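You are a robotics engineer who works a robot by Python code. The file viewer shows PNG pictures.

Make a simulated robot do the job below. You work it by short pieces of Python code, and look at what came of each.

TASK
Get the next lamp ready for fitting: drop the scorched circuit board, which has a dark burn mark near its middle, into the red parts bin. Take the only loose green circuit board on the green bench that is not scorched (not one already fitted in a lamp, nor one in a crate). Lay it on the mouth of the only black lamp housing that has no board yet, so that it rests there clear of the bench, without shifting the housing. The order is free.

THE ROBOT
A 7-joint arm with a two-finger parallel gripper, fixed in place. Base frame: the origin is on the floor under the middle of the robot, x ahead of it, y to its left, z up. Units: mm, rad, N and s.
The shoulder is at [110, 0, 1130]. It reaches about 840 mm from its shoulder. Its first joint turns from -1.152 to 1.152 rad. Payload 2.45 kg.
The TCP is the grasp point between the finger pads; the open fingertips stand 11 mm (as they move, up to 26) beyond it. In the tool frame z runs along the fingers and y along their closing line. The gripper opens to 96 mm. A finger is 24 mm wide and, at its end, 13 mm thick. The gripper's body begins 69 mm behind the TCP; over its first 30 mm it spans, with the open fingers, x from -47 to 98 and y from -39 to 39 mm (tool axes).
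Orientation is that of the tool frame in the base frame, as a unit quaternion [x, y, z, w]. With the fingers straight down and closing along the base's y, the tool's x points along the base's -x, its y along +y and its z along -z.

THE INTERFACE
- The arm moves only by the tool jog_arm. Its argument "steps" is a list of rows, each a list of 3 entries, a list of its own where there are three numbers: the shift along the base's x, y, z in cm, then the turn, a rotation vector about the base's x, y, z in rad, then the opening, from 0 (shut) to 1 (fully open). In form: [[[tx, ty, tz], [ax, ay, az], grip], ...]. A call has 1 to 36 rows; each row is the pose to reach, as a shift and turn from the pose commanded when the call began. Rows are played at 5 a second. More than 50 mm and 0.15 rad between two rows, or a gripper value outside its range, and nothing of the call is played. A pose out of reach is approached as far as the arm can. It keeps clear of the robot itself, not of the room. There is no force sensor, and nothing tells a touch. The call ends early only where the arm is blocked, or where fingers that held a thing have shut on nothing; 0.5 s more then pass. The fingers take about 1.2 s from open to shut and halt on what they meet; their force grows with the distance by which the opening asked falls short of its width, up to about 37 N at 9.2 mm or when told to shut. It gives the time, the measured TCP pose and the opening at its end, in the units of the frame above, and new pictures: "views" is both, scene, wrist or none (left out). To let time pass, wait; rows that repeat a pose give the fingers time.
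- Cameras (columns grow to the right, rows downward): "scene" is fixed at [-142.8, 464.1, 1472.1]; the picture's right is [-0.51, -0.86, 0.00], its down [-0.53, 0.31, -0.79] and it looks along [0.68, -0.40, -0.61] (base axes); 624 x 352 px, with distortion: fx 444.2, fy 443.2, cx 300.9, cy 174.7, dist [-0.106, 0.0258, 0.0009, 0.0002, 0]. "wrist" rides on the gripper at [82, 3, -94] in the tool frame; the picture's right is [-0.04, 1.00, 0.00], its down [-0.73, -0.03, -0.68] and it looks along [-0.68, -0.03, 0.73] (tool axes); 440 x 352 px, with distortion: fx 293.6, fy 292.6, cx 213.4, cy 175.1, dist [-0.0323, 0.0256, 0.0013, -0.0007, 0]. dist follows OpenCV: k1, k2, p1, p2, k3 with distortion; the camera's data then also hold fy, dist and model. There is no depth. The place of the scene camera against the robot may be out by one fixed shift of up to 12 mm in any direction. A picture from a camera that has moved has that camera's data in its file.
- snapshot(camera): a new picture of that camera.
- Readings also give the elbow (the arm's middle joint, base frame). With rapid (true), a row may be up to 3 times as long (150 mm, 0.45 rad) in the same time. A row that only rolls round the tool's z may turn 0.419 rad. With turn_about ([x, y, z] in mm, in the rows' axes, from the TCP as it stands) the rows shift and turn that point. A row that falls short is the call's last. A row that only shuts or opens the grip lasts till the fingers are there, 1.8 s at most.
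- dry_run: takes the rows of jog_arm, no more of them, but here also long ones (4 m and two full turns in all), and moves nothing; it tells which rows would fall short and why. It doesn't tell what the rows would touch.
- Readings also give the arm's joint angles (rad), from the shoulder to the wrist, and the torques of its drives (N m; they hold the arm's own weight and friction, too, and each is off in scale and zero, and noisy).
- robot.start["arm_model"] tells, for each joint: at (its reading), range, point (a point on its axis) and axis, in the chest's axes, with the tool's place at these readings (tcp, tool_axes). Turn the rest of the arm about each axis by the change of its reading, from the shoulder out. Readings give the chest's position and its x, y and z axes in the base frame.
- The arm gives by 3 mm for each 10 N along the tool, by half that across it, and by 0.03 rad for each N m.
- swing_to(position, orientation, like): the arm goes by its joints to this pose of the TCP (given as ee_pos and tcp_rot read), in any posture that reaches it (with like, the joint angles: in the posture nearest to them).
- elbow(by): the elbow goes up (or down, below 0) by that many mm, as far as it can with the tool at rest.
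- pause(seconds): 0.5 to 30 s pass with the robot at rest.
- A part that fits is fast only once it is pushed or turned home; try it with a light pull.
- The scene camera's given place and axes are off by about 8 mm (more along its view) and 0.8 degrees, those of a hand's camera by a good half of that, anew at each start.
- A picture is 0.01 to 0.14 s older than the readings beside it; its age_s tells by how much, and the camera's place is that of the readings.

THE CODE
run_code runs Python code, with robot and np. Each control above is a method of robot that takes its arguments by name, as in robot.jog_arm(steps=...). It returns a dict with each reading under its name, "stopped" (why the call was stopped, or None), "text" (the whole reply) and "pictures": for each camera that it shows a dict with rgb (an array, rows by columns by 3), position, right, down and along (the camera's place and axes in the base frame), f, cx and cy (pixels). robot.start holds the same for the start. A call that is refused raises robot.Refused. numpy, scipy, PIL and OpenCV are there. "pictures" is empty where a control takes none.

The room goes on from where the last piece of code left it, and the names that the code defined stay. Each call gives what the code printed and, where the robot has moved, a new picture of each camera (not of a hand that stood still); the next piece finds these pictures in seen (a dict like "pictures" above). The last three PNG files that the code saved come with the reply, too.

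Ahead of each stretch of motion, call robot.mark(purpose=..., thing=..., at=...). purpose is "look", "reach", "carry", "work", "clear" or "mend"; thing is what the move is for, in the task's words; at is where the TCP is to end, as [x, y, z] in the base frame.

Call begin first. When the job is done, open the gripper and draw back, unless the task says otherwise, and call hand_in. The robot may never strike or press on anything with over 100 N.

Request:
begin()

```text
The code runs in /workdir/runs/start0.
time_s: 0.0
ee_pos: [343.1, -178.6, 1164.5]
tcp_rot: [0.0, 1.0, 0.0, 0.0]
grip_width: 95.6
joint angles: [0.625, -0.073, -0.028, 1.983, -0.002, 1.232, -0.651]
joint torques: [-0.04, -4.94, -0.13, -5.08, -0.03, -0.01, 0.0]
elbow: [112.4, 0.3, 1454.0]
chest position: [109.1, -0.5, 1131.0]
chest axes: [[1.0, 0.0, 0.0], [0.0, 1.0, 0.0], [0.0, 0.0, 1.0]]
at 0 s; pictures: scene, wrist
```

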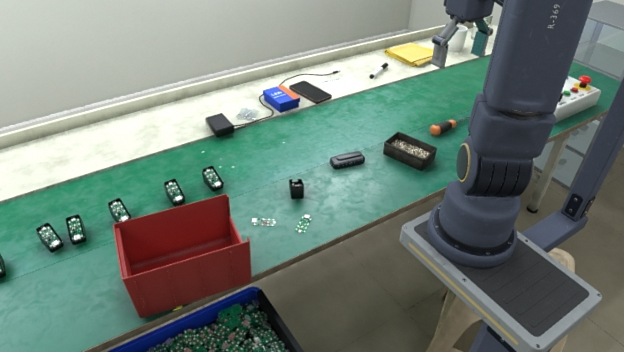

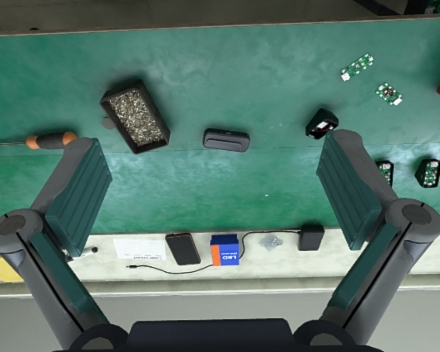

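```python
import cv2, json
from PIL import Image
s=robot.start
print(s.keys())
for k,v in s.items():
    if k!='pictures': print(k,v)
for c,p in s['pictures'].items():
    print(c,{k:v for k,v in p.items() if k!='rgb'}, p['rgb'].shape)
def crop(p,box,sc,name):
    im=Image.fromarray(p['rgb']).crop(box)
    im=im.resize((int(im.width*sc),int(im.height*sc)),Image.BICUBIC); im.save(name)
crop(s['pictures']['scene'],(0,0,624,352),2.5,'a.png')
crop(s['pictures']['scene'],(230,160,350,250),10,'b.png')
crop(s['pictures']['wrist'],(290,40,440,200),7,'c.png')
```

```text
dict_keys(['stopped', 'text', 'time_s', 'ee_pos', 'tcp_rot', 'grip_width', 'joint angles', 'joint torques', 'elbow', 'chest position', 'chest axes', 'pictures', 'arm_model'])
stopped None
text time_s: 0.0
ee_pos: [343.1, -178.6, 1164.5]
tcp_rot: [0.0, 1.0, 0.0, 0.0]
grip_width: 95.6
joint angles: [0.625, -0.073, -0.028, 1.983, -0.002, 1.232, -0.651]
joint torques: [-0.04, -4.94, -0.13, -5.08, -0.03, -0.01, 0.0]
elbow: [112.4, 0.3, 1454.0]
chest position: [109.1, -0.5, 1131.0]
chest axes: [[1.0, 0.0, 0.0], [0.0, 1.0, 0.0], [0.0, 0.0, 1.0]]
time_s 0.0
ee_pos [343.1, -178.6, 1164.5]
tcp_rot [0.0, 1.0, 0.0, 0.0]
grip_width 95.6
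joint angles [0.625, -0.073, -0.028, 1.983, -0.002, 1.232, -0.651]
joint torques [-0.04, -4.94, -0.13, -5.08, -0.03, -0.01, 0.0]
elbow [112.4, 0.3, 1454.0]
chest position [109.1, -0.5, 1131.0]
chest axes [[1.0, 0.0, 0.0], [0.0, 1.0, 0.0], [0.0, 0.0, 1.0]]
arm_model {'at': [0.62396, -0.0733, -0.0274, 1.98252, -0.00227, 1.23238, -0.65066], 'range': [[-1.11701, 1.11701], [-1.46608, 2.05949], [-2.56563, 2.56563], [0.03491, 2.56563], [-2.86234, 2.86234], [-2.00713, 2.00713], [-3.00197, 3.00197]], 'point': [[0.0, 0.0, -116.0], [0.0, 0.0, 0.0], [-5.8, 4.1, 96.5], [2.9, -3.0, 323.6], [81.6, -63.0, 318.2], [233.5, -178.7, 251.0], [233.5, -178.7, 186.0]], 'axis': [[0.0, 0.0, -1.0], [0.5843, 0.8115, 0.0], [-0.0595, 0.0428, 0.9973], [0.6063, 0.7953, 0.002], [0.7506, -0.5713, -0.3319], [0.6057, 0.7957, -0.0001], [0.0, -0.0001, -1.0]], 'slides': [False, False, False, False, False, False, False], 'tcp': [233.5, -178.7, 34.4], 'tool_axes': [[-1.0, 0.0, 0.0], [0.0, 1.0, -0.0001], [0.0, -0.0001, -1.0]]}
scene {'position': array([-142.8,  464.1, 1472.1]), 'right': array([-0.5104, -0.8599,  0.    ]), 'down': array([-0.5287,  0.3138, -0.7887]), 'along': array([ 0.6782, -0.4026, -0.6148]), 'f': 444.2, 'cx': 300.9, 'cy': 174.7, 'fy': 443.2, 'dist': array([-0.106 ,  0.0258,  0.0009,  0.0002,  0.    ]), 'model': 'radial', 'age_s': 0.039} (352, 624, 3)
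wrist {'position': array([ 261.6, -174.5, 1258.9]), 'right': array([ 3.890e-02,  9.992e-01, -1.000e-04]), 'down': array([ 0.7338, -0.0286,  0.6788]), 'along': array([ 0.6783, -0.0265, -0.7344]), 'f': 293.6, 'cx': 213.4, 'cy': 175.1, 'fy': 292.6, 'dist': array([-0.0323,  0.0256,  0.0013, -0.0007,  0.    ]), 'model': 'radial', 'age_s': 0.044} (352, 440, 3)
at 0 s; pictures: a.png, b.png, c.png
```

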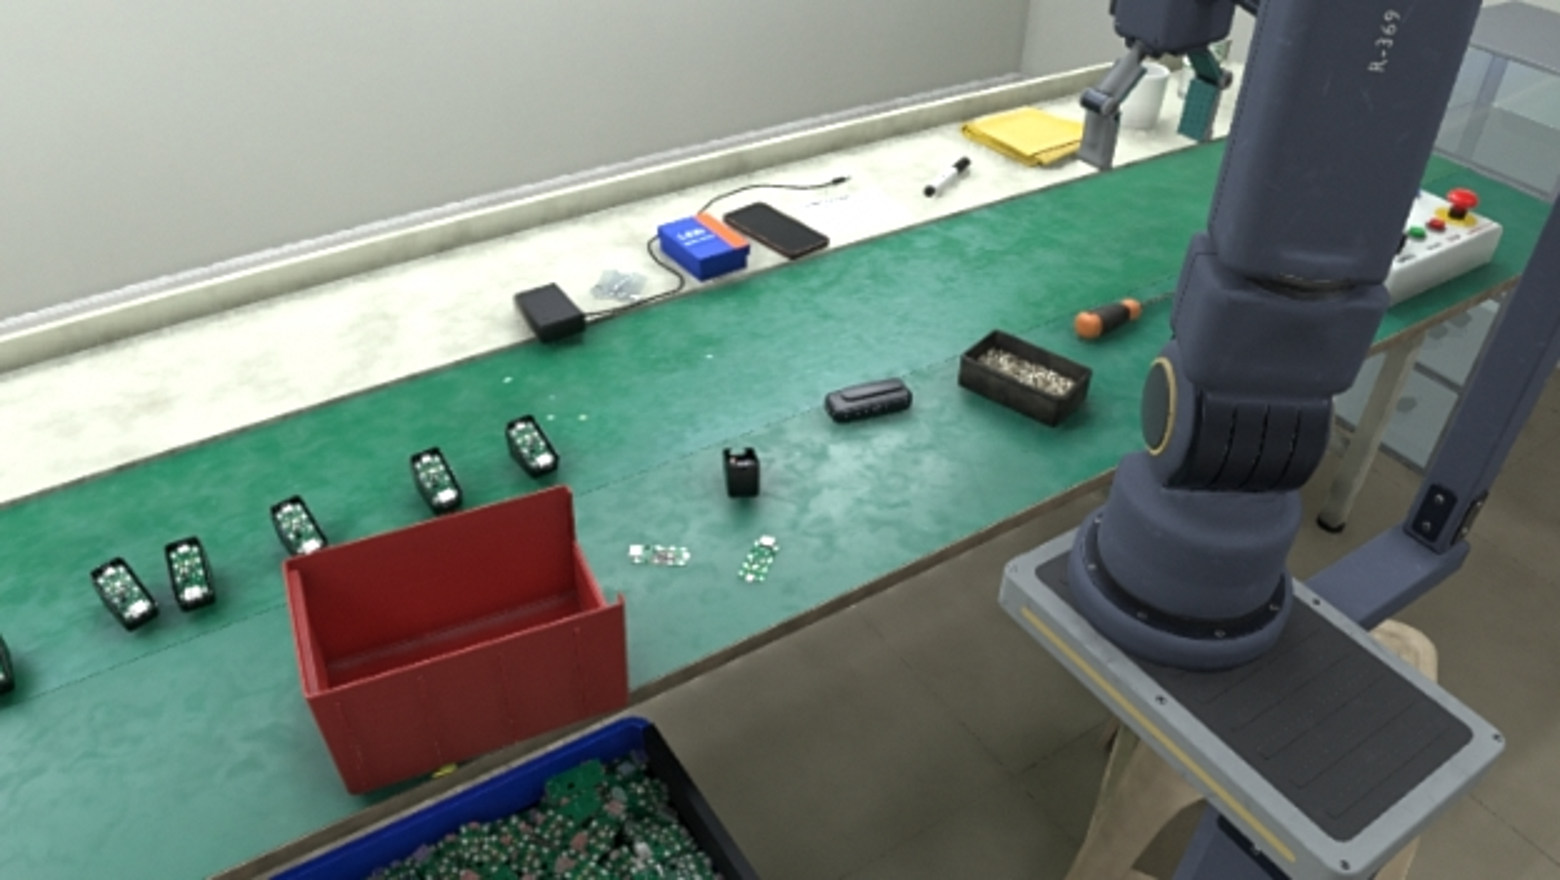

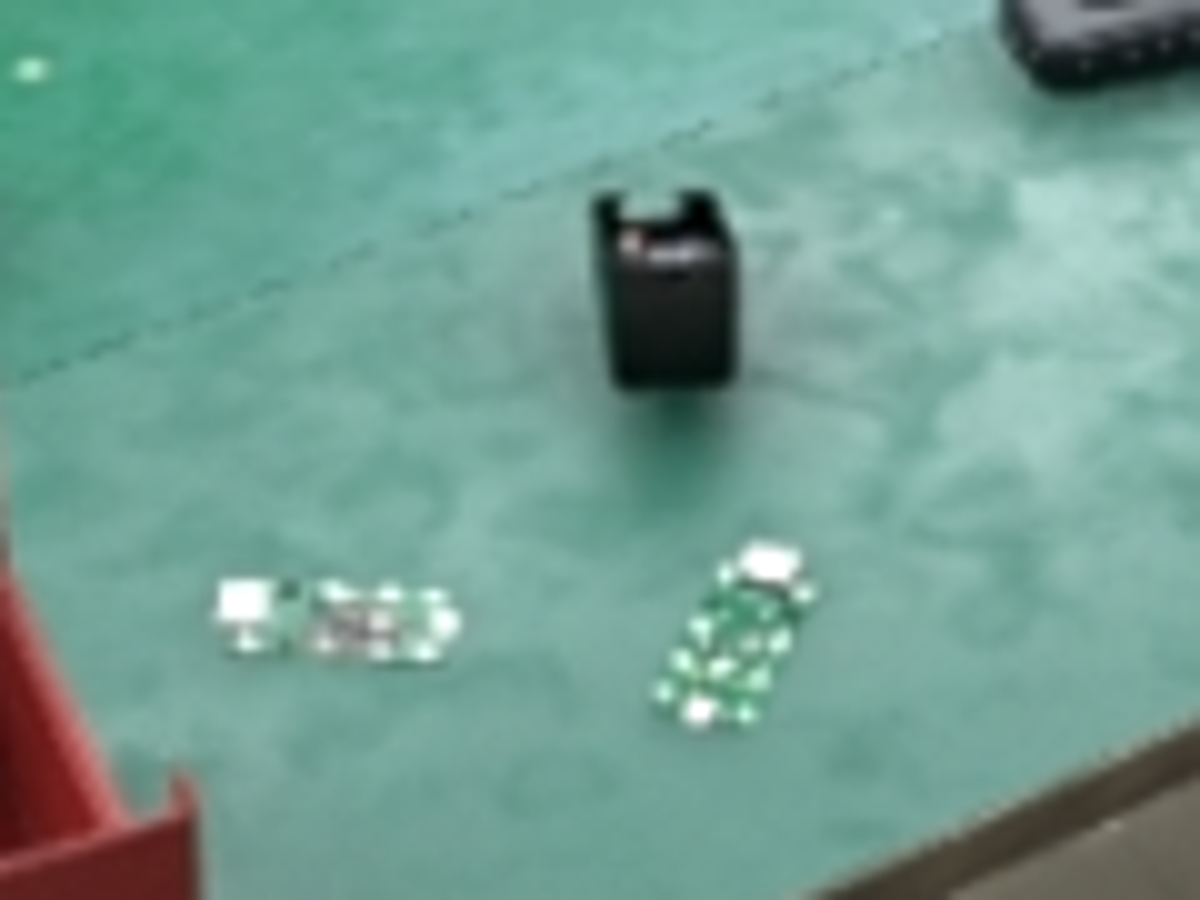

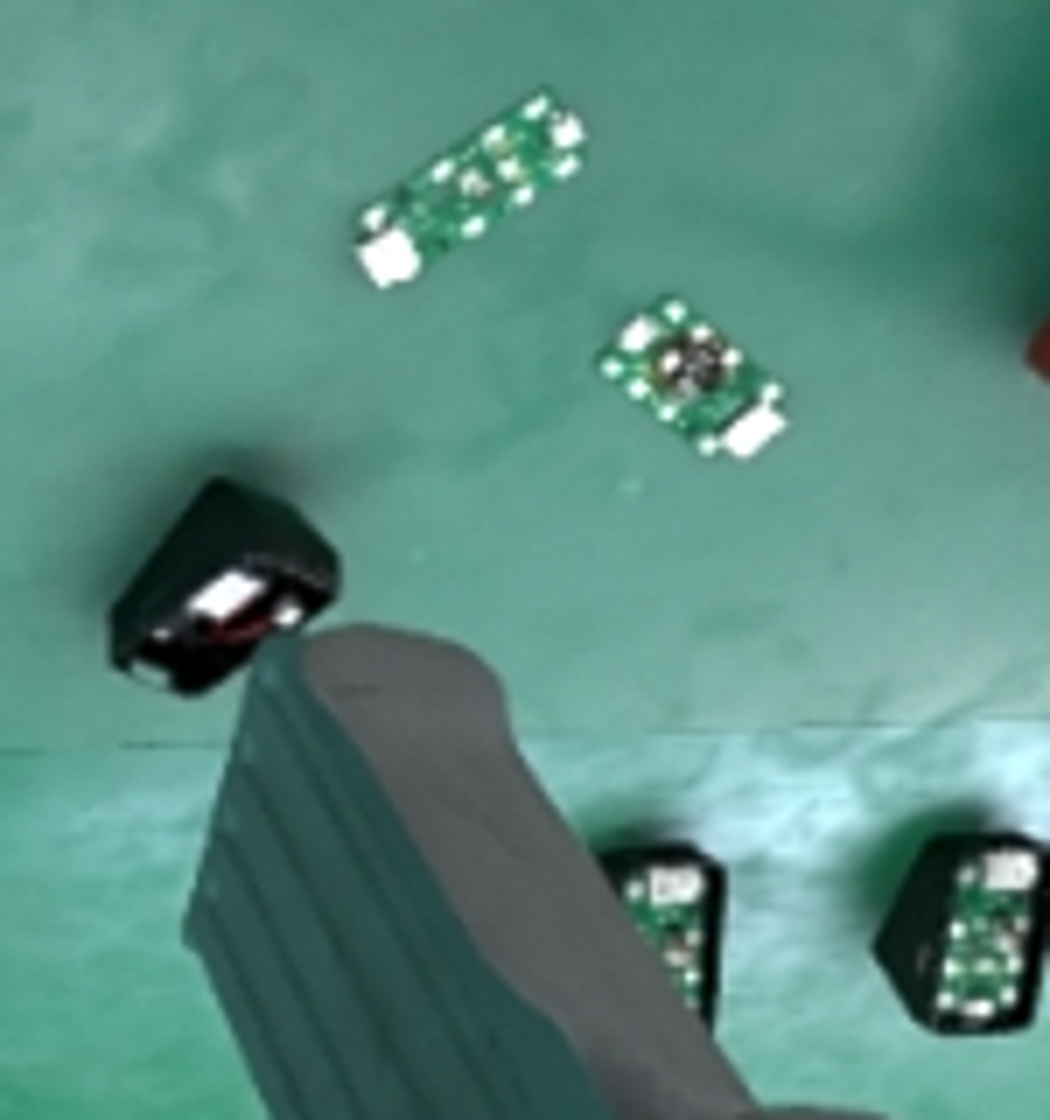

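```python
from scipy.spatial.transform import Rotation as Rot
def KD(p): return np.array([[p['f'],0,p['cx']],[0,p['fy'],p['cy']],[0,0,1.]]), np.array(p['dist'],float)
def Rc(p): return np.array([p['right'],p['down'],p['along']],float).T
def ray(p,uv):
    K,D=KD(p); n=cv2.undistortPointsIter(np.array([[uv]],float),K,D,None,None,(3,100,1e-9))[0,0]
    d=Rc(p)@np.array([n[0],n[1],1]); return np.array(p['position'],float), d/np.linalg.norm(d)
def proj(p,X):
    K,D=KD(p); X=np.atleast_2d(np.array(X,float)); Xc=(X-p['position'])@Rc(p)
    return cv2.projectPoints(Xc,np.zeros(3),np.zeros(3),K,D)[0][:,0]
def onz(p,uv,z):
    o,d=ray(p,uv); return o+d*(z-o[2])/d[2]
def tri(obs):
    A=np.zeros((3,3));b=np.zeros(3);rs=[]
    for p,uv in obs:
        o,d=ray(p,uv);M=np.eye(3)-np.outer(d,d);A+=M;b+=M@o;rs.append((o,M))
    X=np.linalg.solve(A,b); return X,[round(float(np.linalg.norm(M@(X-o))),1) for o,M in rs]
np.set_printoptions(precision=2,suppress=True)
S0=s['pictures']['scene'];W0=s['pictures']['wrist']
sb=lambda x,y:(230+x/10-.5,160+y/10-.5)
wc=lambda x,y:(290+x/7-.5,40+y/7-.5)
for n,a,b in [('good usb',sb(770,562),wc(388,258)),('good end',sb(699,712),wc(568,130)),('bad usb',sb(244,600),wc(752,430)),('bad end',sb(445,622),wc(637,333)),('burn',sb(355,625),wc(692,364)),('hous',sb(670,253),wc(226,597))]:
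    print(n,*tri([(S0,a),(W0,b)]))
crop(W0,(0,0,440,352),3,'a.png')
crop(S0,(100,150,280,330),6,'b.png')
```

```text
good usb [503.93  59.36 748.57] [6.7, 6.7]
good end [472.6   97.38 745.47] [6.5, 6.5]
bad usb [556.04 172.93 749.29] [5.6, 5.6]
bad end [528.6  133.76 745.18] [6.3, 6.3]
burn [538.56 152.29 744.85] [6.4, 6.4]
hous [597.87  32.08 764.61] [7.1, 7.1]
at 0 s; pictures: a.png, b.png
```

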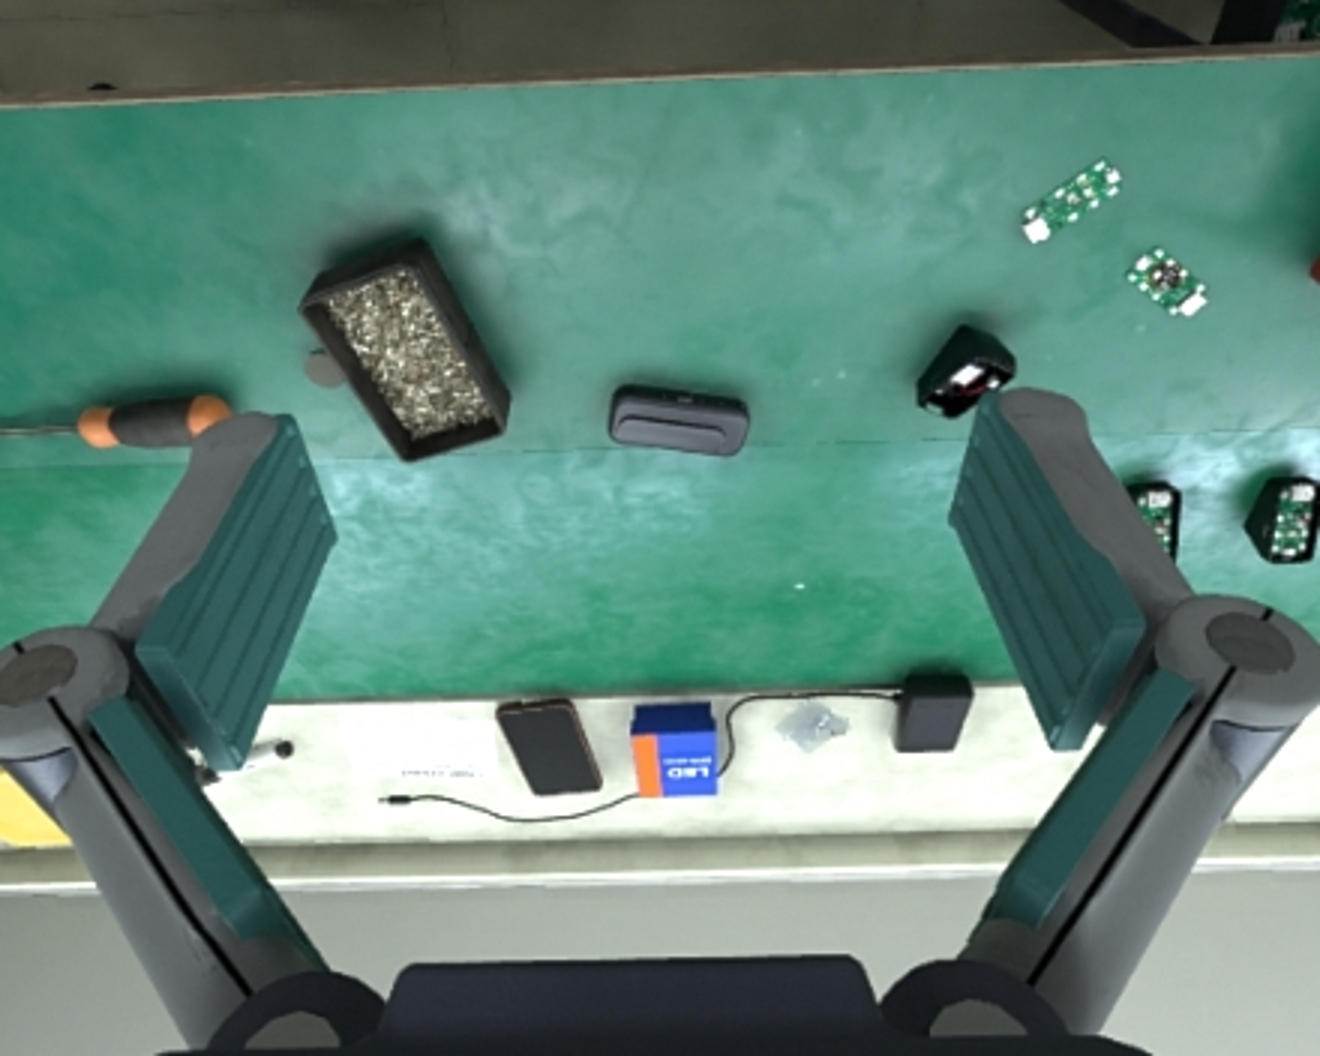

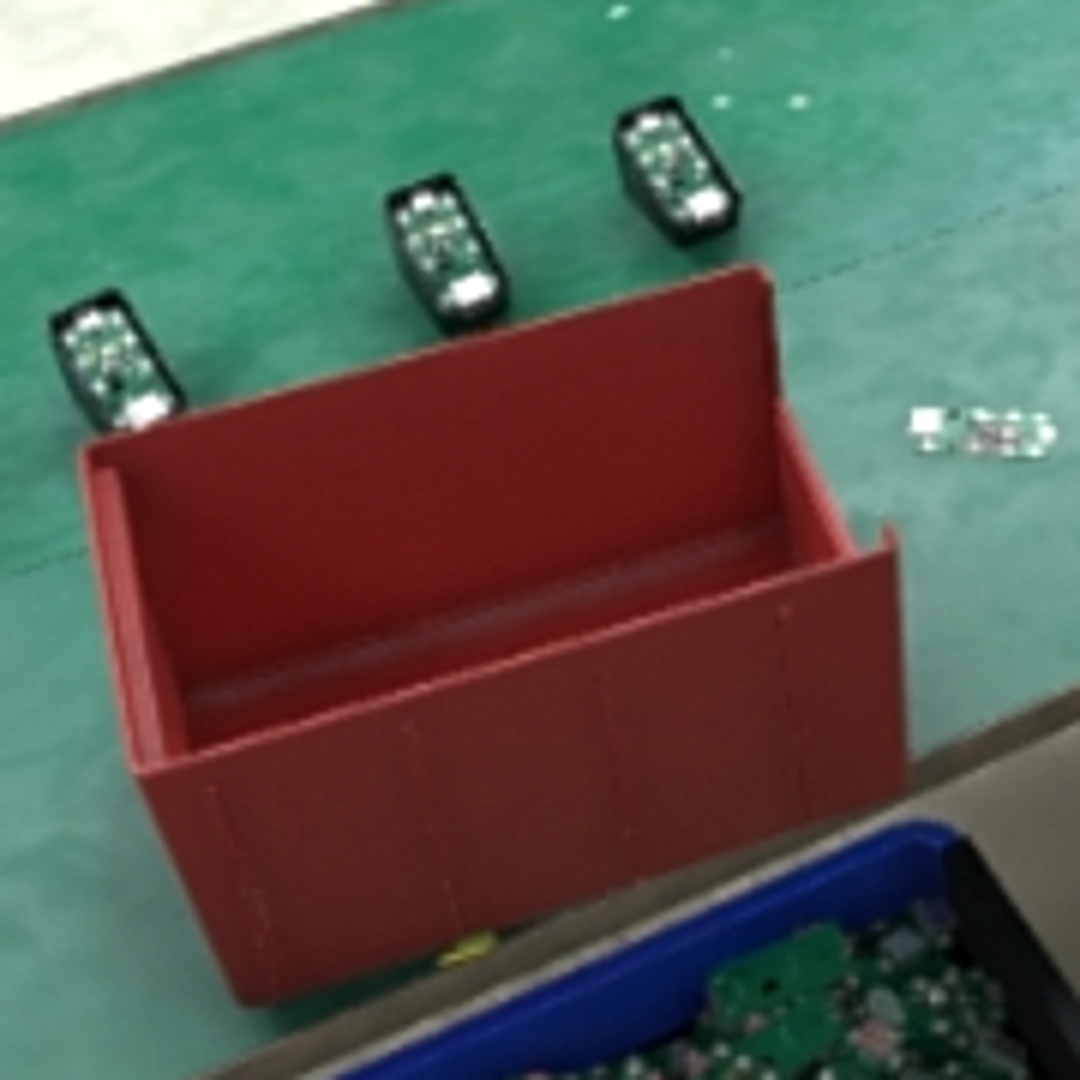

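```python
bb=lambda x,y:(100+x/6-.5,150+y/6-.5)
for z in (735,745,755):
    print(z,'bottom',onz(S0,bb(243,1005),z),onz(S0,bb(908,790),z))
for z in (840,860,880,900):
    print(z,[onz(S0,bb(*q),z) for q in [(135,772),(893,545),(770,265),(82,445)]])
for z in (745,775,785,795):
    print(z,[onz(S0,sb(*q),z) for q in [(615,388),(735,385),(595,195),(715,192),(610,268),(738,260)]])
    print(z,[onz(W0,wc(*q),z) for q in [(220,478),(110,615),(112,660),(190,697),(340,585),(270,548)]])
def Rdown(yaw):
    return Rot.from_euler('z',yaw)*Rot.from_quat([0,1,0,0])
print(np.degrees(np.arctan2(172.93-133.76,556.04-528.6)), np.degrees(np.arctan2(59.36-97.38,503.93-472.6)))
help(robot.dry_run)
```

```text
735 bottom [442.3  480.77 735.  ] [413.78 254.49 735.  ]
745 bottom [434.36 480.54 745.  ] [406.23 257.33 745.  ]
755 bottom [426.43 480.31 755.  ] [398.68 260.17 755.  ]
840 [array([457.31, 485.03, 840.  ]), array([427.36, 244.9 , 840.  ]), array([578.08, 223.15, 840.  ]), array([610.81, 467.33, 840.  ])]
860 [array([438.33, 484.37, 860.  ]), array([409.32, 251.84, 860.  ]), array([555.27, 230.77, 860.  ]), array([586.97, 467.23, 860.  ])]
880 [array([419.34, 483.7 , 880.  ]), array([391.28, 258.77, 880.  ]), array([532.46, 238.4 , 880.  ]), array([563.12, 467.13, 880.  ])]
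900 [array([400.35, 483.04, 900.  ]), array([373.24, 265.71, 900.  ]), array([509.65, 246.02, 900.  ]), array([539.28, 467.03, 900.  ])]
745 [array([589.41,  58.14, 745.  ]), array([575.12,  31.82, 745.  ]), array([659.4 ,  24.28, 745.  ]), array([644.39,  -3.5 , 745.  ]), array([631.06,  35.87, 745.  ]), array([617.03,   5.84, 745.  ])]
745 [array([562.75,  26.35, 745.  ]), array([608.  ,   3.02, 745.  ]), array([624.32,   6.39, 745.  ]), array([638.99,  32.82, 745.  ]), array([599.74,  69.19, 745.  ]), array([586.33,  45.66, 745.  ])]
775 [array([559.2 ,  74.89, 775.  ]), array([545.5 ,  49.66, 775.  ]), array([626.3 ,  42.43, 775.  ]), array([611.91,  15.79, 775.  ]), array([599.13,  53.54, 775.  ]), array([585.68,  24.74, 775.  ])]
775 [array([545.17,  14.63, 775.  ]), array([587.78,  -7.34, 775.  ]), array([603.14,  -4.17, 775.  ]), array([616.96,  20.71, 775.  ]), array([580.  ,  54.96, 775.  ]), array([567.37,  32.8 , 775.  ])]
785 [array([549.13,  80.47, 785.  ]), array([535.63,  55.6 , 785.  ]), array([615.27,  48.48, 785.  ]), array([601.08,  22.22, 785.  ]), array([588.49,  59.42, 785.  ]), array([575.23,  31.05, 785.  ])]
785 [array([539.31,  10.72, 785.  ]), array([581.04, -10.8 , 785.  ]), array([596.08,  -7.69, 785.  ]), array([609.62,  16.68, 785.  ]), array([573.42,  50.22, 785.  ]), array([561.06,  28.52, 785.  ])]
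795 [array([539.06,  86.05, 795.  ]), array([525.75,  61.55, 795.  ]), array([604.24,  54.53, 795.  ]), array([590.26,  28.65, 795.  ]), array([577.85,  65.31, 795.  ]), array([564.78,  37.35, 795.  ])]
795 [array([533.45,   6.81, 795.  ]), array([574.3 , -14.25, 795.  ]), array([589.03, -11.21, 795.  ]), array([602.28,  12.64, 795.  ]), array([566.84,  45.48, 795.  ]), array([554.74,  24.24, 795.  ])]
54.98736910361217 -50.510113143604045
Help on function call in module __main__:

call(**given)
at 0 s; pictures: none, as the robot has not moved
```

```python
cmd={'p':np.array(s['ee_pos'],float),'R':Rot.from_quat(s['tcp_rot']),'g':1.0}
LOG=[]
def plan(way,vmax=38,wmax=0.11,nmin=3):
    # way: list of (pos,Rot,grip); smooth path through them, eased in and out
    from scipy.interpolate import PchipInterpolator
    P=[cmd['p']]+[np.array(w[0],float) for w in way]
    V=[np.zeros(3)]+[(w[1]*cmd['R'].inv()).as_rotvec() for w in way]
    G=[cmd['g']]+[w[2] for w in way]
    t=[0]
    for i in range(1,len(P)):
        t.append(t[-1]+max(np.linalg.norm(P[i]-P[i-1])/vmax,np.linalg.norm(V[i]-V[i-1])/wmax,1e-3))
    f=PchipInterpolator(t,np.c_[np.array(P)-cmd['p'],np.array(V),G])
    n=max(nmin,int(np.ceil(t[-1]))+2)
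    w=np.ones(n); w[0]=w[-1]=.35
    if n>3: w[1]=w[-2]=.75
    u=np.cumsum(w)/w.sum()*t[-1]
    return [[(q[:3]/10).tolist(),q[3:6].tolist(),float(np.clip(q[6],0,1))] for q in f(u)]
def go(way,views='both',**k):
    rows=plan(way,**k)
    r=robot.jog_arm(steps=rows,views=views)
    cmd['p']=np.array(way[-1][0],float);cmd['R']=way[-1][1];cmd['g']=way[-1][2]
    LOG.append(r)
    print(len(rows),'rows; stopped',r['stopped'],'cmd',cmd['p'],'\n',r['text'])
    return r
print(robot.dry_run(steps=plan([((541,152,772),Rdown(np.radians(55)),.5)]))['text'])
robot.mark(purpose='reach',thing='scorched circuit board',at=[541,152,772])
r1=go([((470,10,950),Rdown(np.radians(28)),1.0)])
W1=r1['pictures']['wrist'];S1=r1['pictures']['scene']
crop(W1,(0,0,440,352),3,'a.png')
```

```text
every row is in reach
11 rows; stopped None cmd [470.  10. 950.] 
 time_s: 2.6
ee_pos: [470.3, 11.3, 949.8]
tcp_rot: [-0.241, 0.97, -0.001, 0.002]
grip_width: 95.6
joint angles: [0.145, 0.496, 0.209, 2.084, -0.187, 0.578, -0.288]
joint torques: [0.4, -8.42, 0.49, -3.31, 0.05, -0.11, -0.05]
elbow: [284.4, -21.6, 1398.8]
joints allow a turn about the tool's z of: [4.363, -3.491]
chest position: [109.1, -0.5, 1131.0]
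chest axes: [[1.0, 0.0, 0.0], [0.0, 1.0, 0.0], [0.0, 0.0, 1.0]]
at 3 s; pictures: scene, wrist, a.png
```

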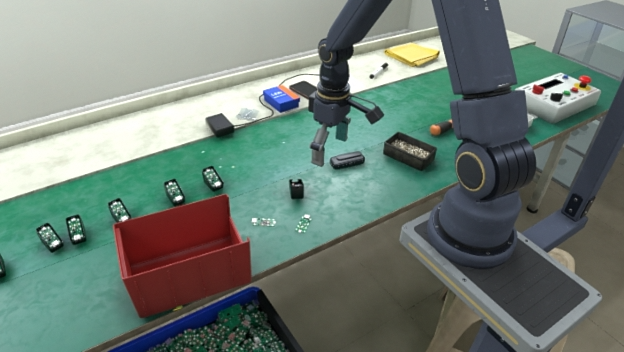

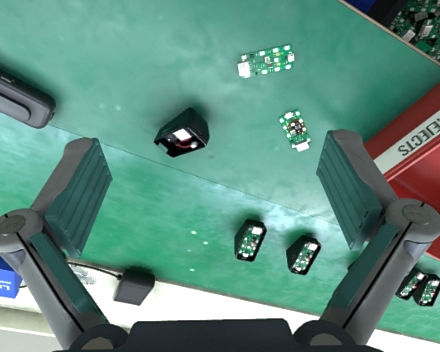

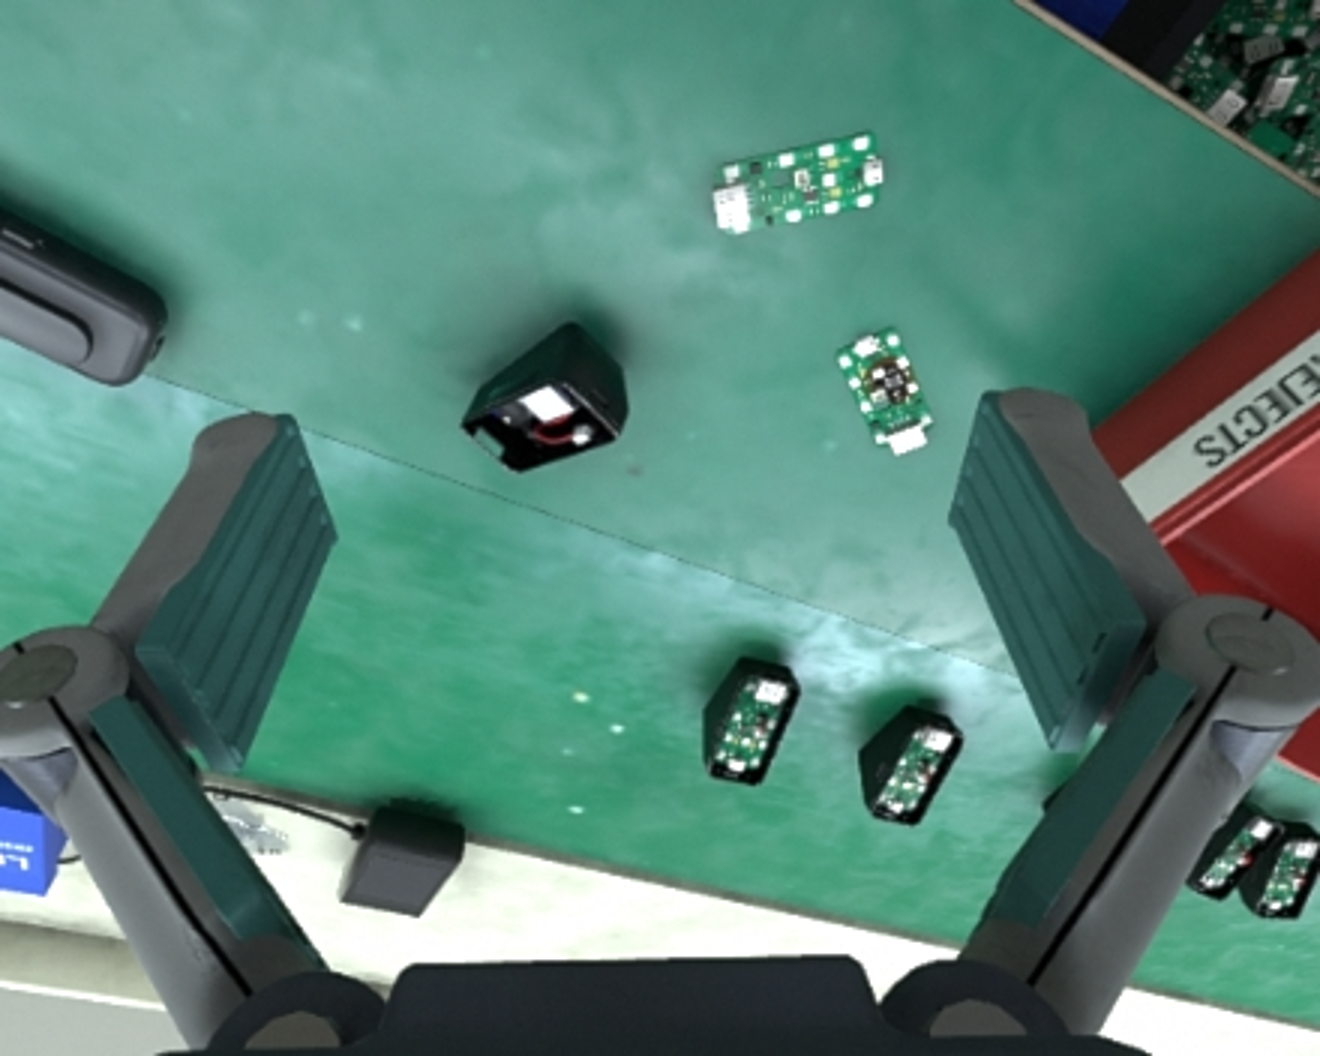

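```python
def avg(cam,n=6):
    ps=[robot.snapshot(camera=cam)['pictures'][cam] for _ in range(n)]
    p=dict(ps[-1]); p['rgb']=np.mean([q['rgb'].astype(float) for q in ps],0).round().astype(np.uint8); return p
W1=avg('wrist'); 
print({k:v for k,v in W1.items() if k!='rgb'})
crop(W1,(145,95,220,165),14,'a.png')
crop(W1,(225,35,325,160),9,'b.png')
crop(W1,(225,210,330,285),11,'c.png')
```

```text
{'position': array([ 393.5,  -25.8, 1043. ]), 'right': array([-0.43,  0.9 , -0.01]), 'down': array([0.66, 0.32, 0.68]), 'along': array([ 0.61,  0.29, -0.73]), 'f': 293.6, 'cx': 213.4, 'cy': 175.1, 'fy': 292.6, 'dist': array([-0.03,  0.03,  0.  , -0.  ,  0.  ]), 'model': 'radial', 'age_s': 0.048}
at 3 s; pictures: a.png, b.png, c.png
```

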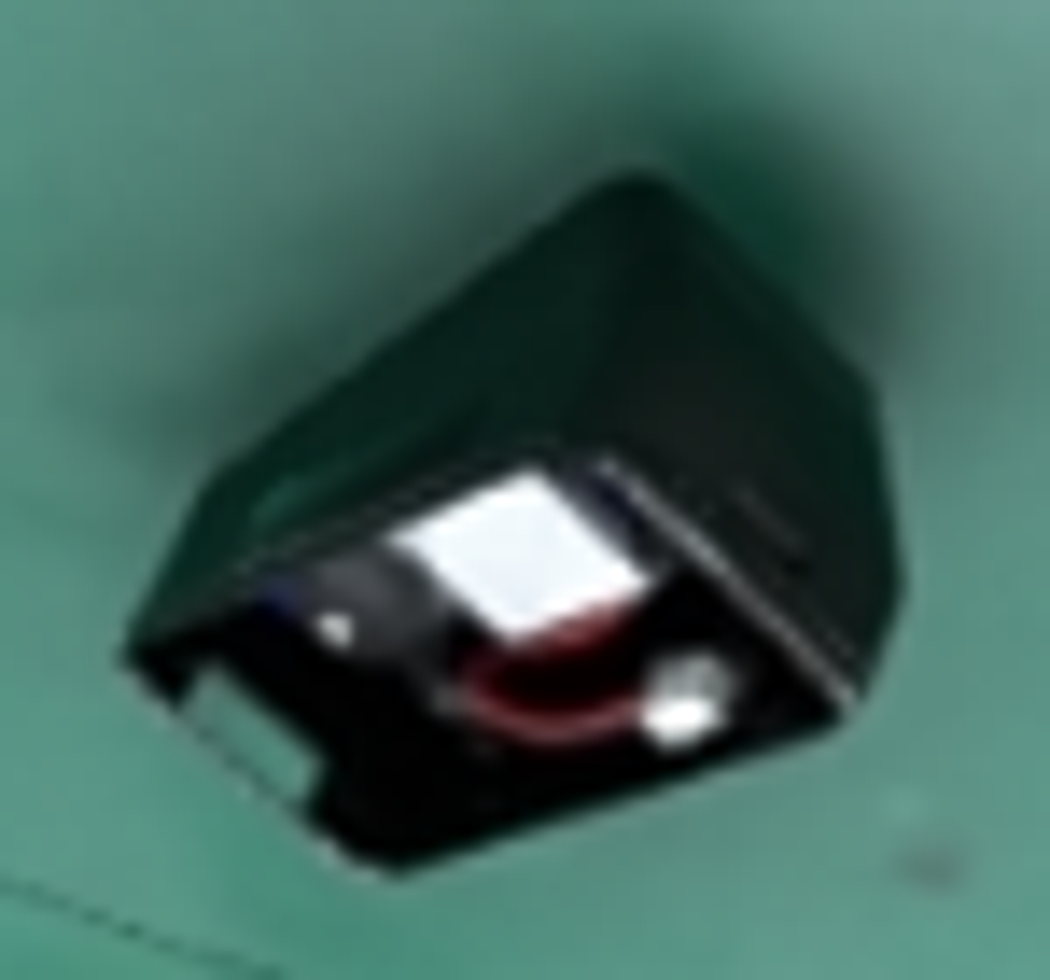

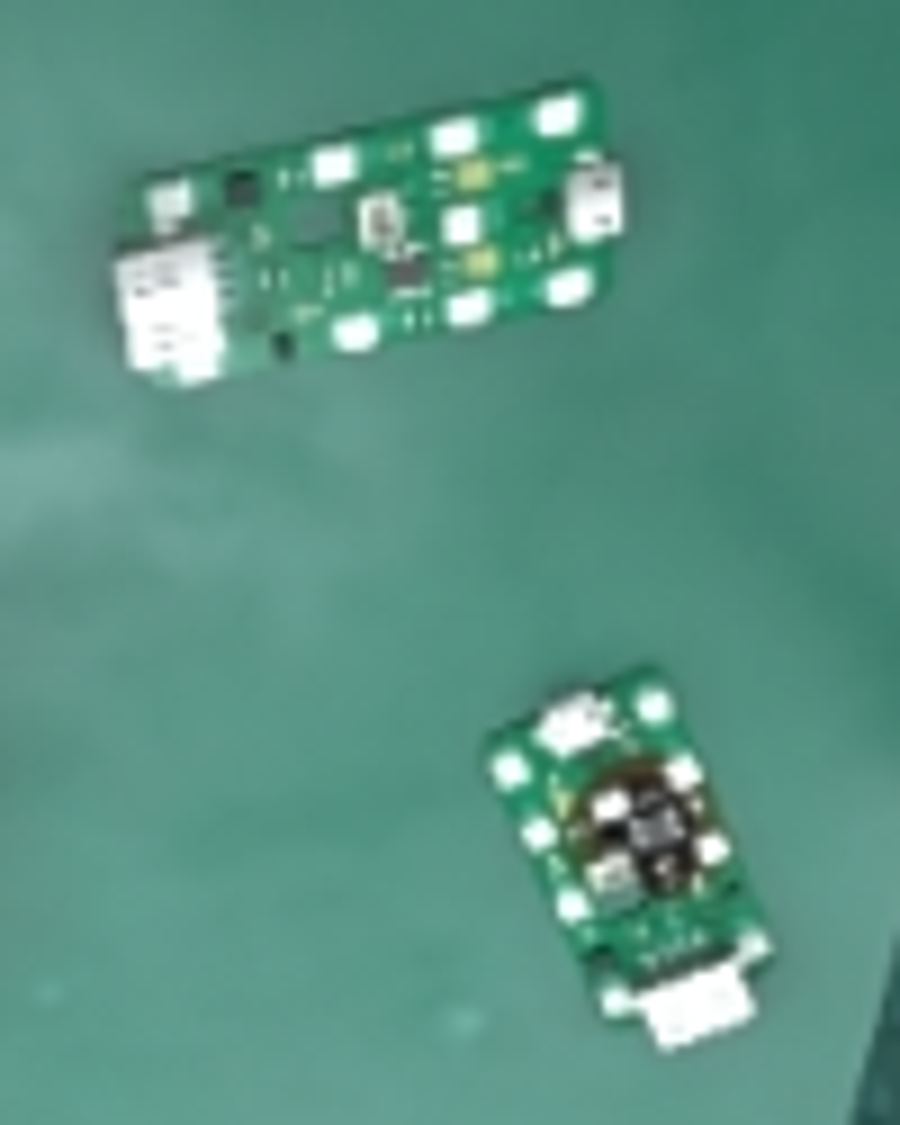

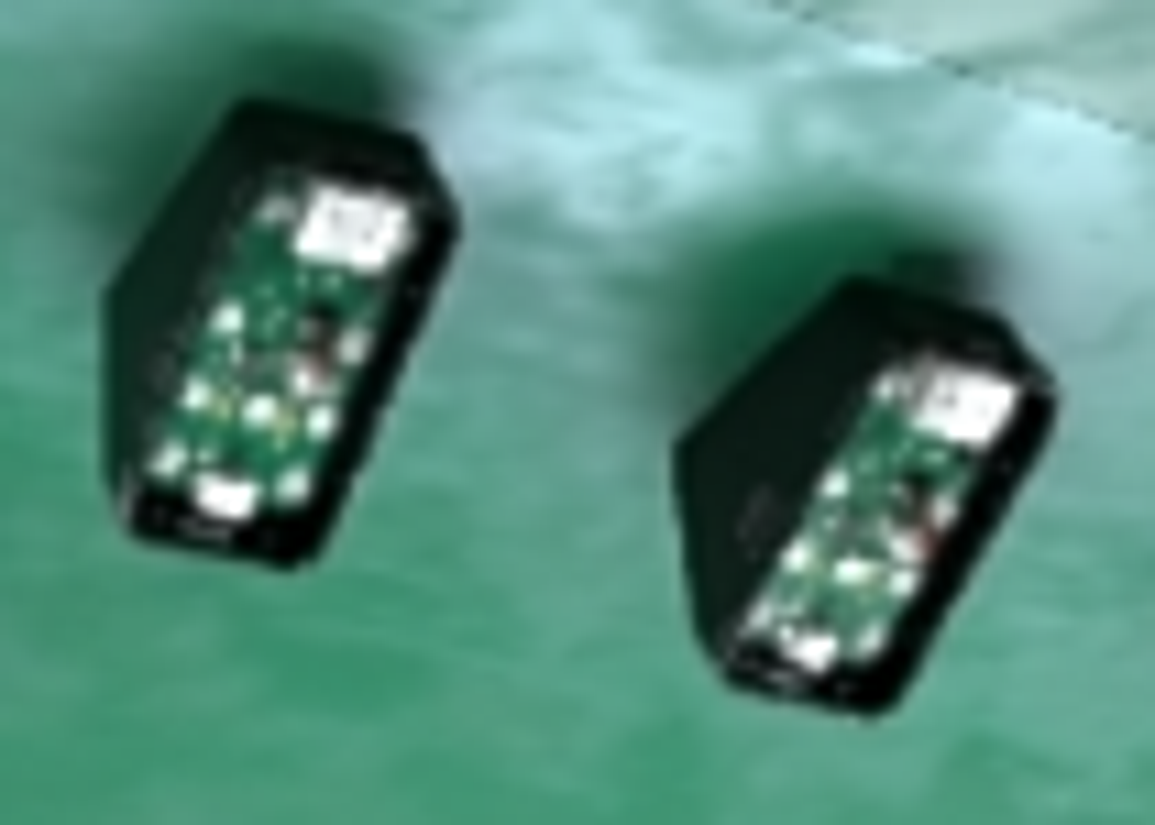

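```python
def cv_(box,sc): return lambda x,y:(box[0]+x/sc-.5,box[1]+y/sc-.5)
def blob(p,uv,r=2.2,it=6):
    g=p['rgb'][:,:,0].astype(float); u,v=uv
    for _ in range(it):
        x0,y0=int(round(u)),int(round(v));R=int(np.ceil(r))+2
        ys,xs=np.mgrid[y0-R:y0+R+1,x0-R:x0+R+1];a=g[ys,xs]
        m=np.clip(r+.5-np.hypot(xs-u,ys-v),0,1)
        th=a[m>0].min()*.55+a[m>0].max()*.45
        w=np.clip(a-th,0,None)*m;u,v=(w*xs).sum()/w.sum(),(w*ys).sum()/w.sum()
    return (u,v)
w1=cv_((225,35),9)
OBS={}
def add(n,key,p,uv): OBS.setdefault(n,{})[key]=(p,uv)
# good board: A side is nearer the robot; index 0 is at the small plug
for n,a,b in [('gA0',(558,116),(537,105)),('gA1',(453,136),(494,138)),('gA2',(333,163),(443,170)),('gA3',(170,201),(374,216)),('gB0',(568,288),(568,165)),('gB1',(469,308),(524,195)),('gB2',(355,332),(473,227)),
 ('bL0',(510,769),(611,368)),('bL1',(539,833),(639,388)),('bL2',(572,905),(668,413)),('bL3',(613,1000),(708,444)),('bR0',(653,705),(675,310)),('bR1',(683,771),(703,331)),('bR2',(713,848),(733,356)),('bR3',(753,945),(771,391))]:
    add(n,'W1',W1,blob(W1,w1(*a),2.2));add(n,'W0',W0,blob(W0,wc(*b),1.6))
    print(n,*tri(list(OBS[n].values())))
h1=cv_((145,95),14)
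for n,a,b in [('bot near',(640,165),(220,475)),('low L',(118,660),(110,660)),('low R',(395,885),(190,699)),('white',(525,555),(226,597)),('dot',(333,628),(162,635)),('dot2',(678,718),(289,612))]:
    print(n,*tri([(W1,h1(*a)),(W0,wc(*b))]))
```

```text
gA0 [451.61  73.44 767.41] [0.9, 0.9]
gA1 [458.28  65.98 766.13] [0.7, 0.7]
gA2 [466.88  56.43 764.61] [1.1, 1.1]
gA3 [477.92  43.13 764.56] [1.5, 1.5]
gB0 [465.62  84.53 768.41] [0.7, 0.7]
gB1 [471.9   75.96 769.36] [0.7, 0.7]
gB2 [481.25  68.49 764.33] [1.0, 1.0]
bL0 [513.07 106.85 780.23] [1.0, 1.0]
bL1 [516.09 112.15 785.7 ] [0.8, 0.8]
bL2 [519.09 117.07 793.15] [0.8, 0.8]
bL3 [512.46 112.18 821.85] [0.6, 0.6]
bR0 [496.75 114.6  784.47] [0.6, 0.6]
bR1 [500.94 120.93 787.84] [0.6, 0.6]
bR2 [506.02 128.22 791.41] [0.3, 0.3]
bR3 [507.17 130.08 808.13] [0.0, 0.0]
bot near [549.04  18.62 764.1 ] [1.4, 1.4]
low L [605.85  -3.26 770.04] [0.6, 0.6]
low R [631.87  28.74 754.25] [0.9, 0.9]
white [577.68  21.79 778.7 ] [2.3, 2.3]
dot [602.22  12.9  761.9 ] [1.5, 1.5]
dot2 [577.77  35.97 789.32] [0.9, 0.9]
at 3 s; pictures: none, as the robot has not moved
```

```python
from scipy.optimize import least_squares
def ortho(p,z,x0,x1,y0,y1,res):
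    xs=np.arange(x0,x1,res);ys=np.arange(y0,y1,res);X,Y=np.meshgrid(xs,ys,indexing='ij')
    P=np.c_[X.ravel(),Y.ravel(),np.full(X.size,z)]
    uv=pj(p,P).reshape(*X.shape,2).astype(np.float32)
    return cv2.remap(p['rgb'],uv[...,0],uv[...,1],cv2.INTER_CUBIC),uv
def pj(p,X):
    Xc=(np.atleast_2d(X)-p['position'])@Rc(p);x=Xc[:,0]/Xc[:,2];y=Xc[:,1]/Xc[:,2]
    k1,k2,p1,p2,k3=p['dist'];r2=x*x+y*y;d=1+k1*r2+k2*r2*r2
    u=p['f']*(x*d+2*p1*x*y+p2*(r2+2*x*x))+p['cx'];v=p['fy']*(y*d+p1*(r2+2*y*y)+2*p2*x*y)+p['cy']
    u[Xc[:,2]<=0]=-1e3
    return np.c_[u,v]
S1=avg('scene')
ims=[ortho(p,750,380,950,-250,350,1.0)[0] for p in (W0,W1,S1)]
Image.fromarray(np.hstack(ims)).save('a.png')
def hp(im):
    g=im[:,:,0].astype(np.float32)+im[:,:,1];return cv2.GaussianBlur(g,(0,0),2)-cv2.GaussianBlur(g,(0,0),10)
Image.fromarray(np.clip(np.hstack([hp(i) for i in ims])*10+128,0,255).astype(np.uint8)).save('b.png')
```

```text
at 3 s; pictures: a.png, b.png
```

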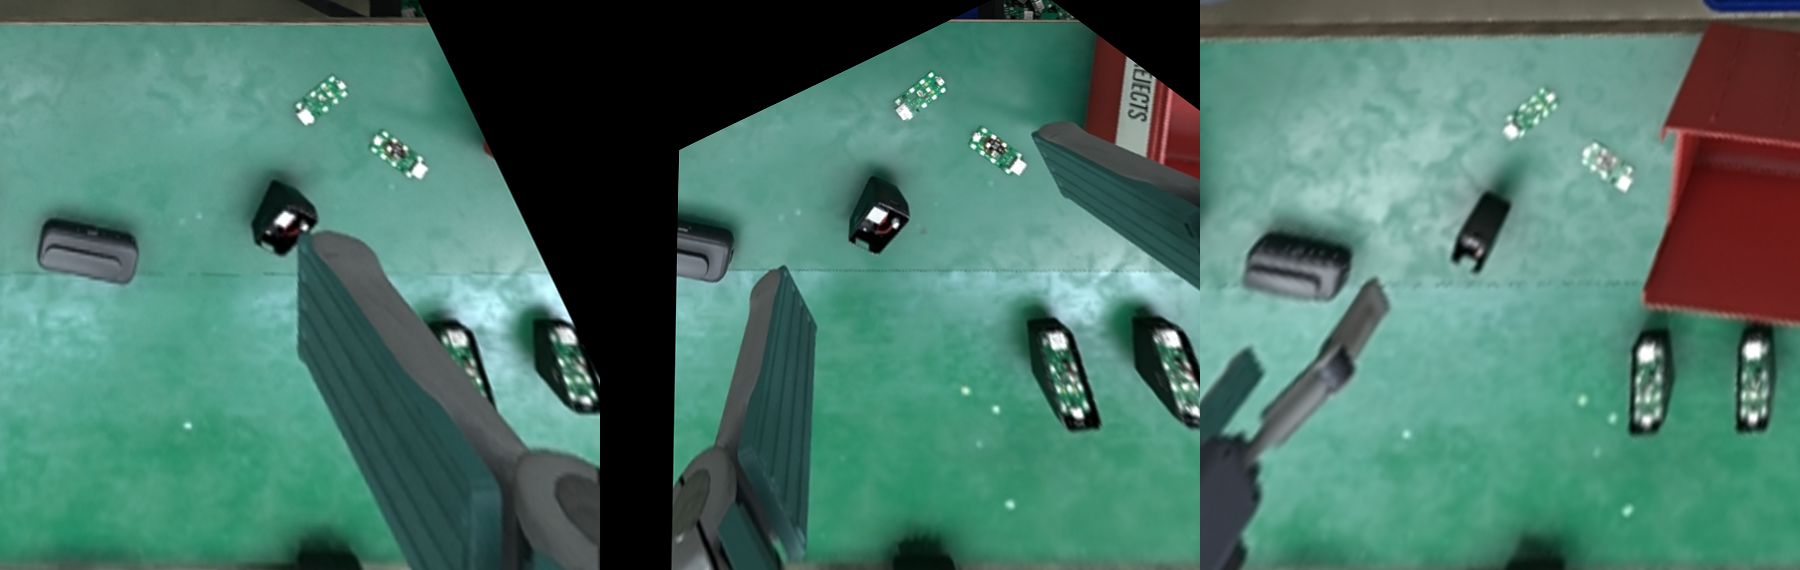

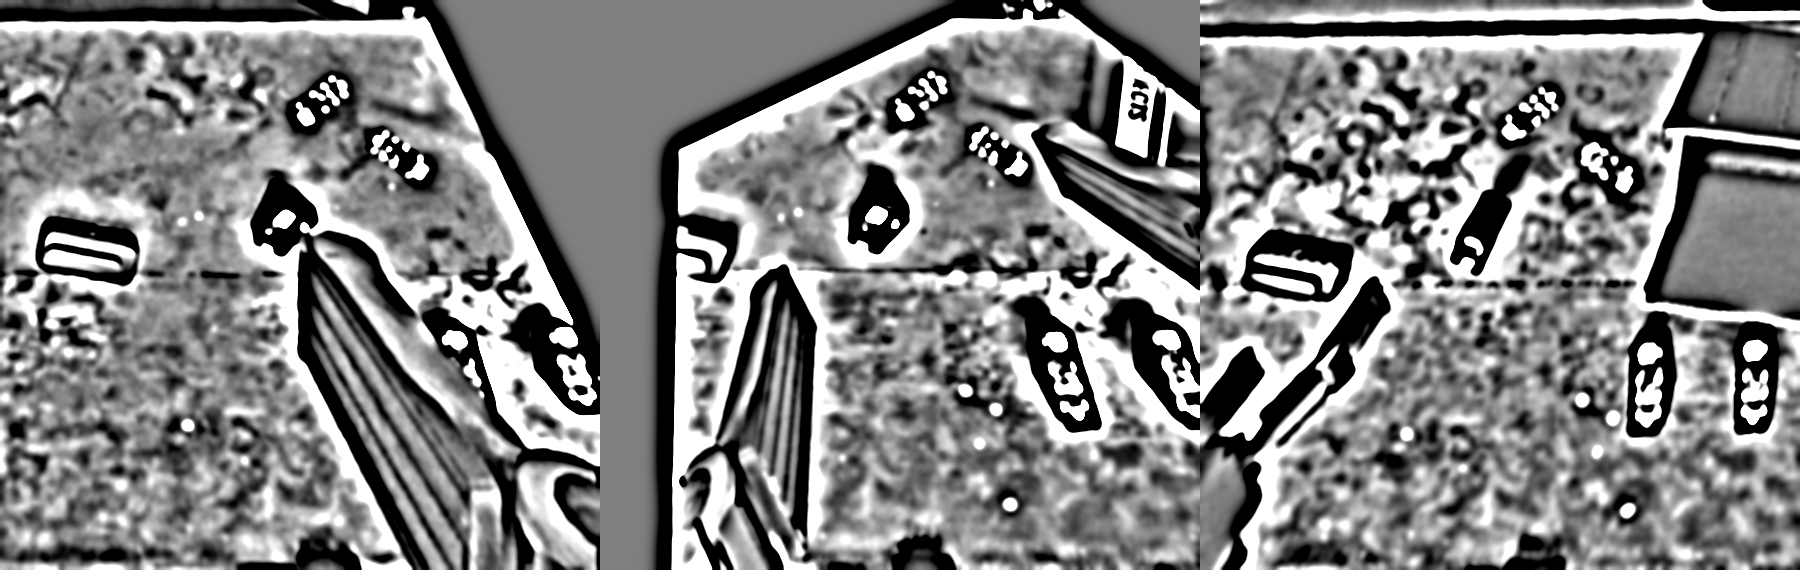

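```python
for n in OBS: print(n,onz(*OBS[n]['W1'],752.5))
r2=go([((526,140,850),Rdown(np.radians(51)),0.5)])
W2=avg('wrist');S2=avg('scene')
crop(W2,(0,0,440,352),3,'a.png')
crop(S2,(160,60,360,260),5,'b.png')
```

```text
gA0 [454.18  79.64 752.5 ]
gA1 [461.01  71.03 752.5 ]
gA2 [469.25  60.77 752.5 ]
gA3 [480.25  47.05 752.5 ]
gB0 [469.36  91.58 752.5 ]
gB1 [476.21  82.83 752.5 ]
gB2 [484.22  73.16 752.5 ]
bL0 [524.87 121.65 752.5 ]
bL1 [531.24 130.64 752.5 ]
bL2 [538.89 141.08 752.5 ]
bL3 [549.36 156.19 752.5 ]
bR0 [509.23 132.59 752.5 ]
bR1 [515.58 141.96 752.5 ]
bR2 [523.35 152.39 752.5 ]
bR3 [534.1  167.05 752.5 ]
7 rows; stopped None cmd [526. 140. 850.] 
 time_s: 4.5
ee_pos: [526.7, 140.0, 848.3]
tcp_rot: [-0.433, 0.902, -0.002, 0.0]
grip_width: 48.1
joint angles: [-0.161, 0.904, 0.222, 1.733, -0.347, 0.543, -0.293]
joint torques: [-0.09, -11.28, 0.95, -2.93, -0.09, 0.0, -0.05]
elbow: [378.6, 46.7, 1309.3]
joints allow a turn about the tool's z of: [4.363, -3.316]
chest position: [109.1, -0.5, 1131.0]
chest axes: [[1.0, 0.0, 0.0], [0.0, 1.0, 0.0], [0.0, 0.0, 1.0]]
at 4 s; pictures: scene, wrist, a.png, b.png
```

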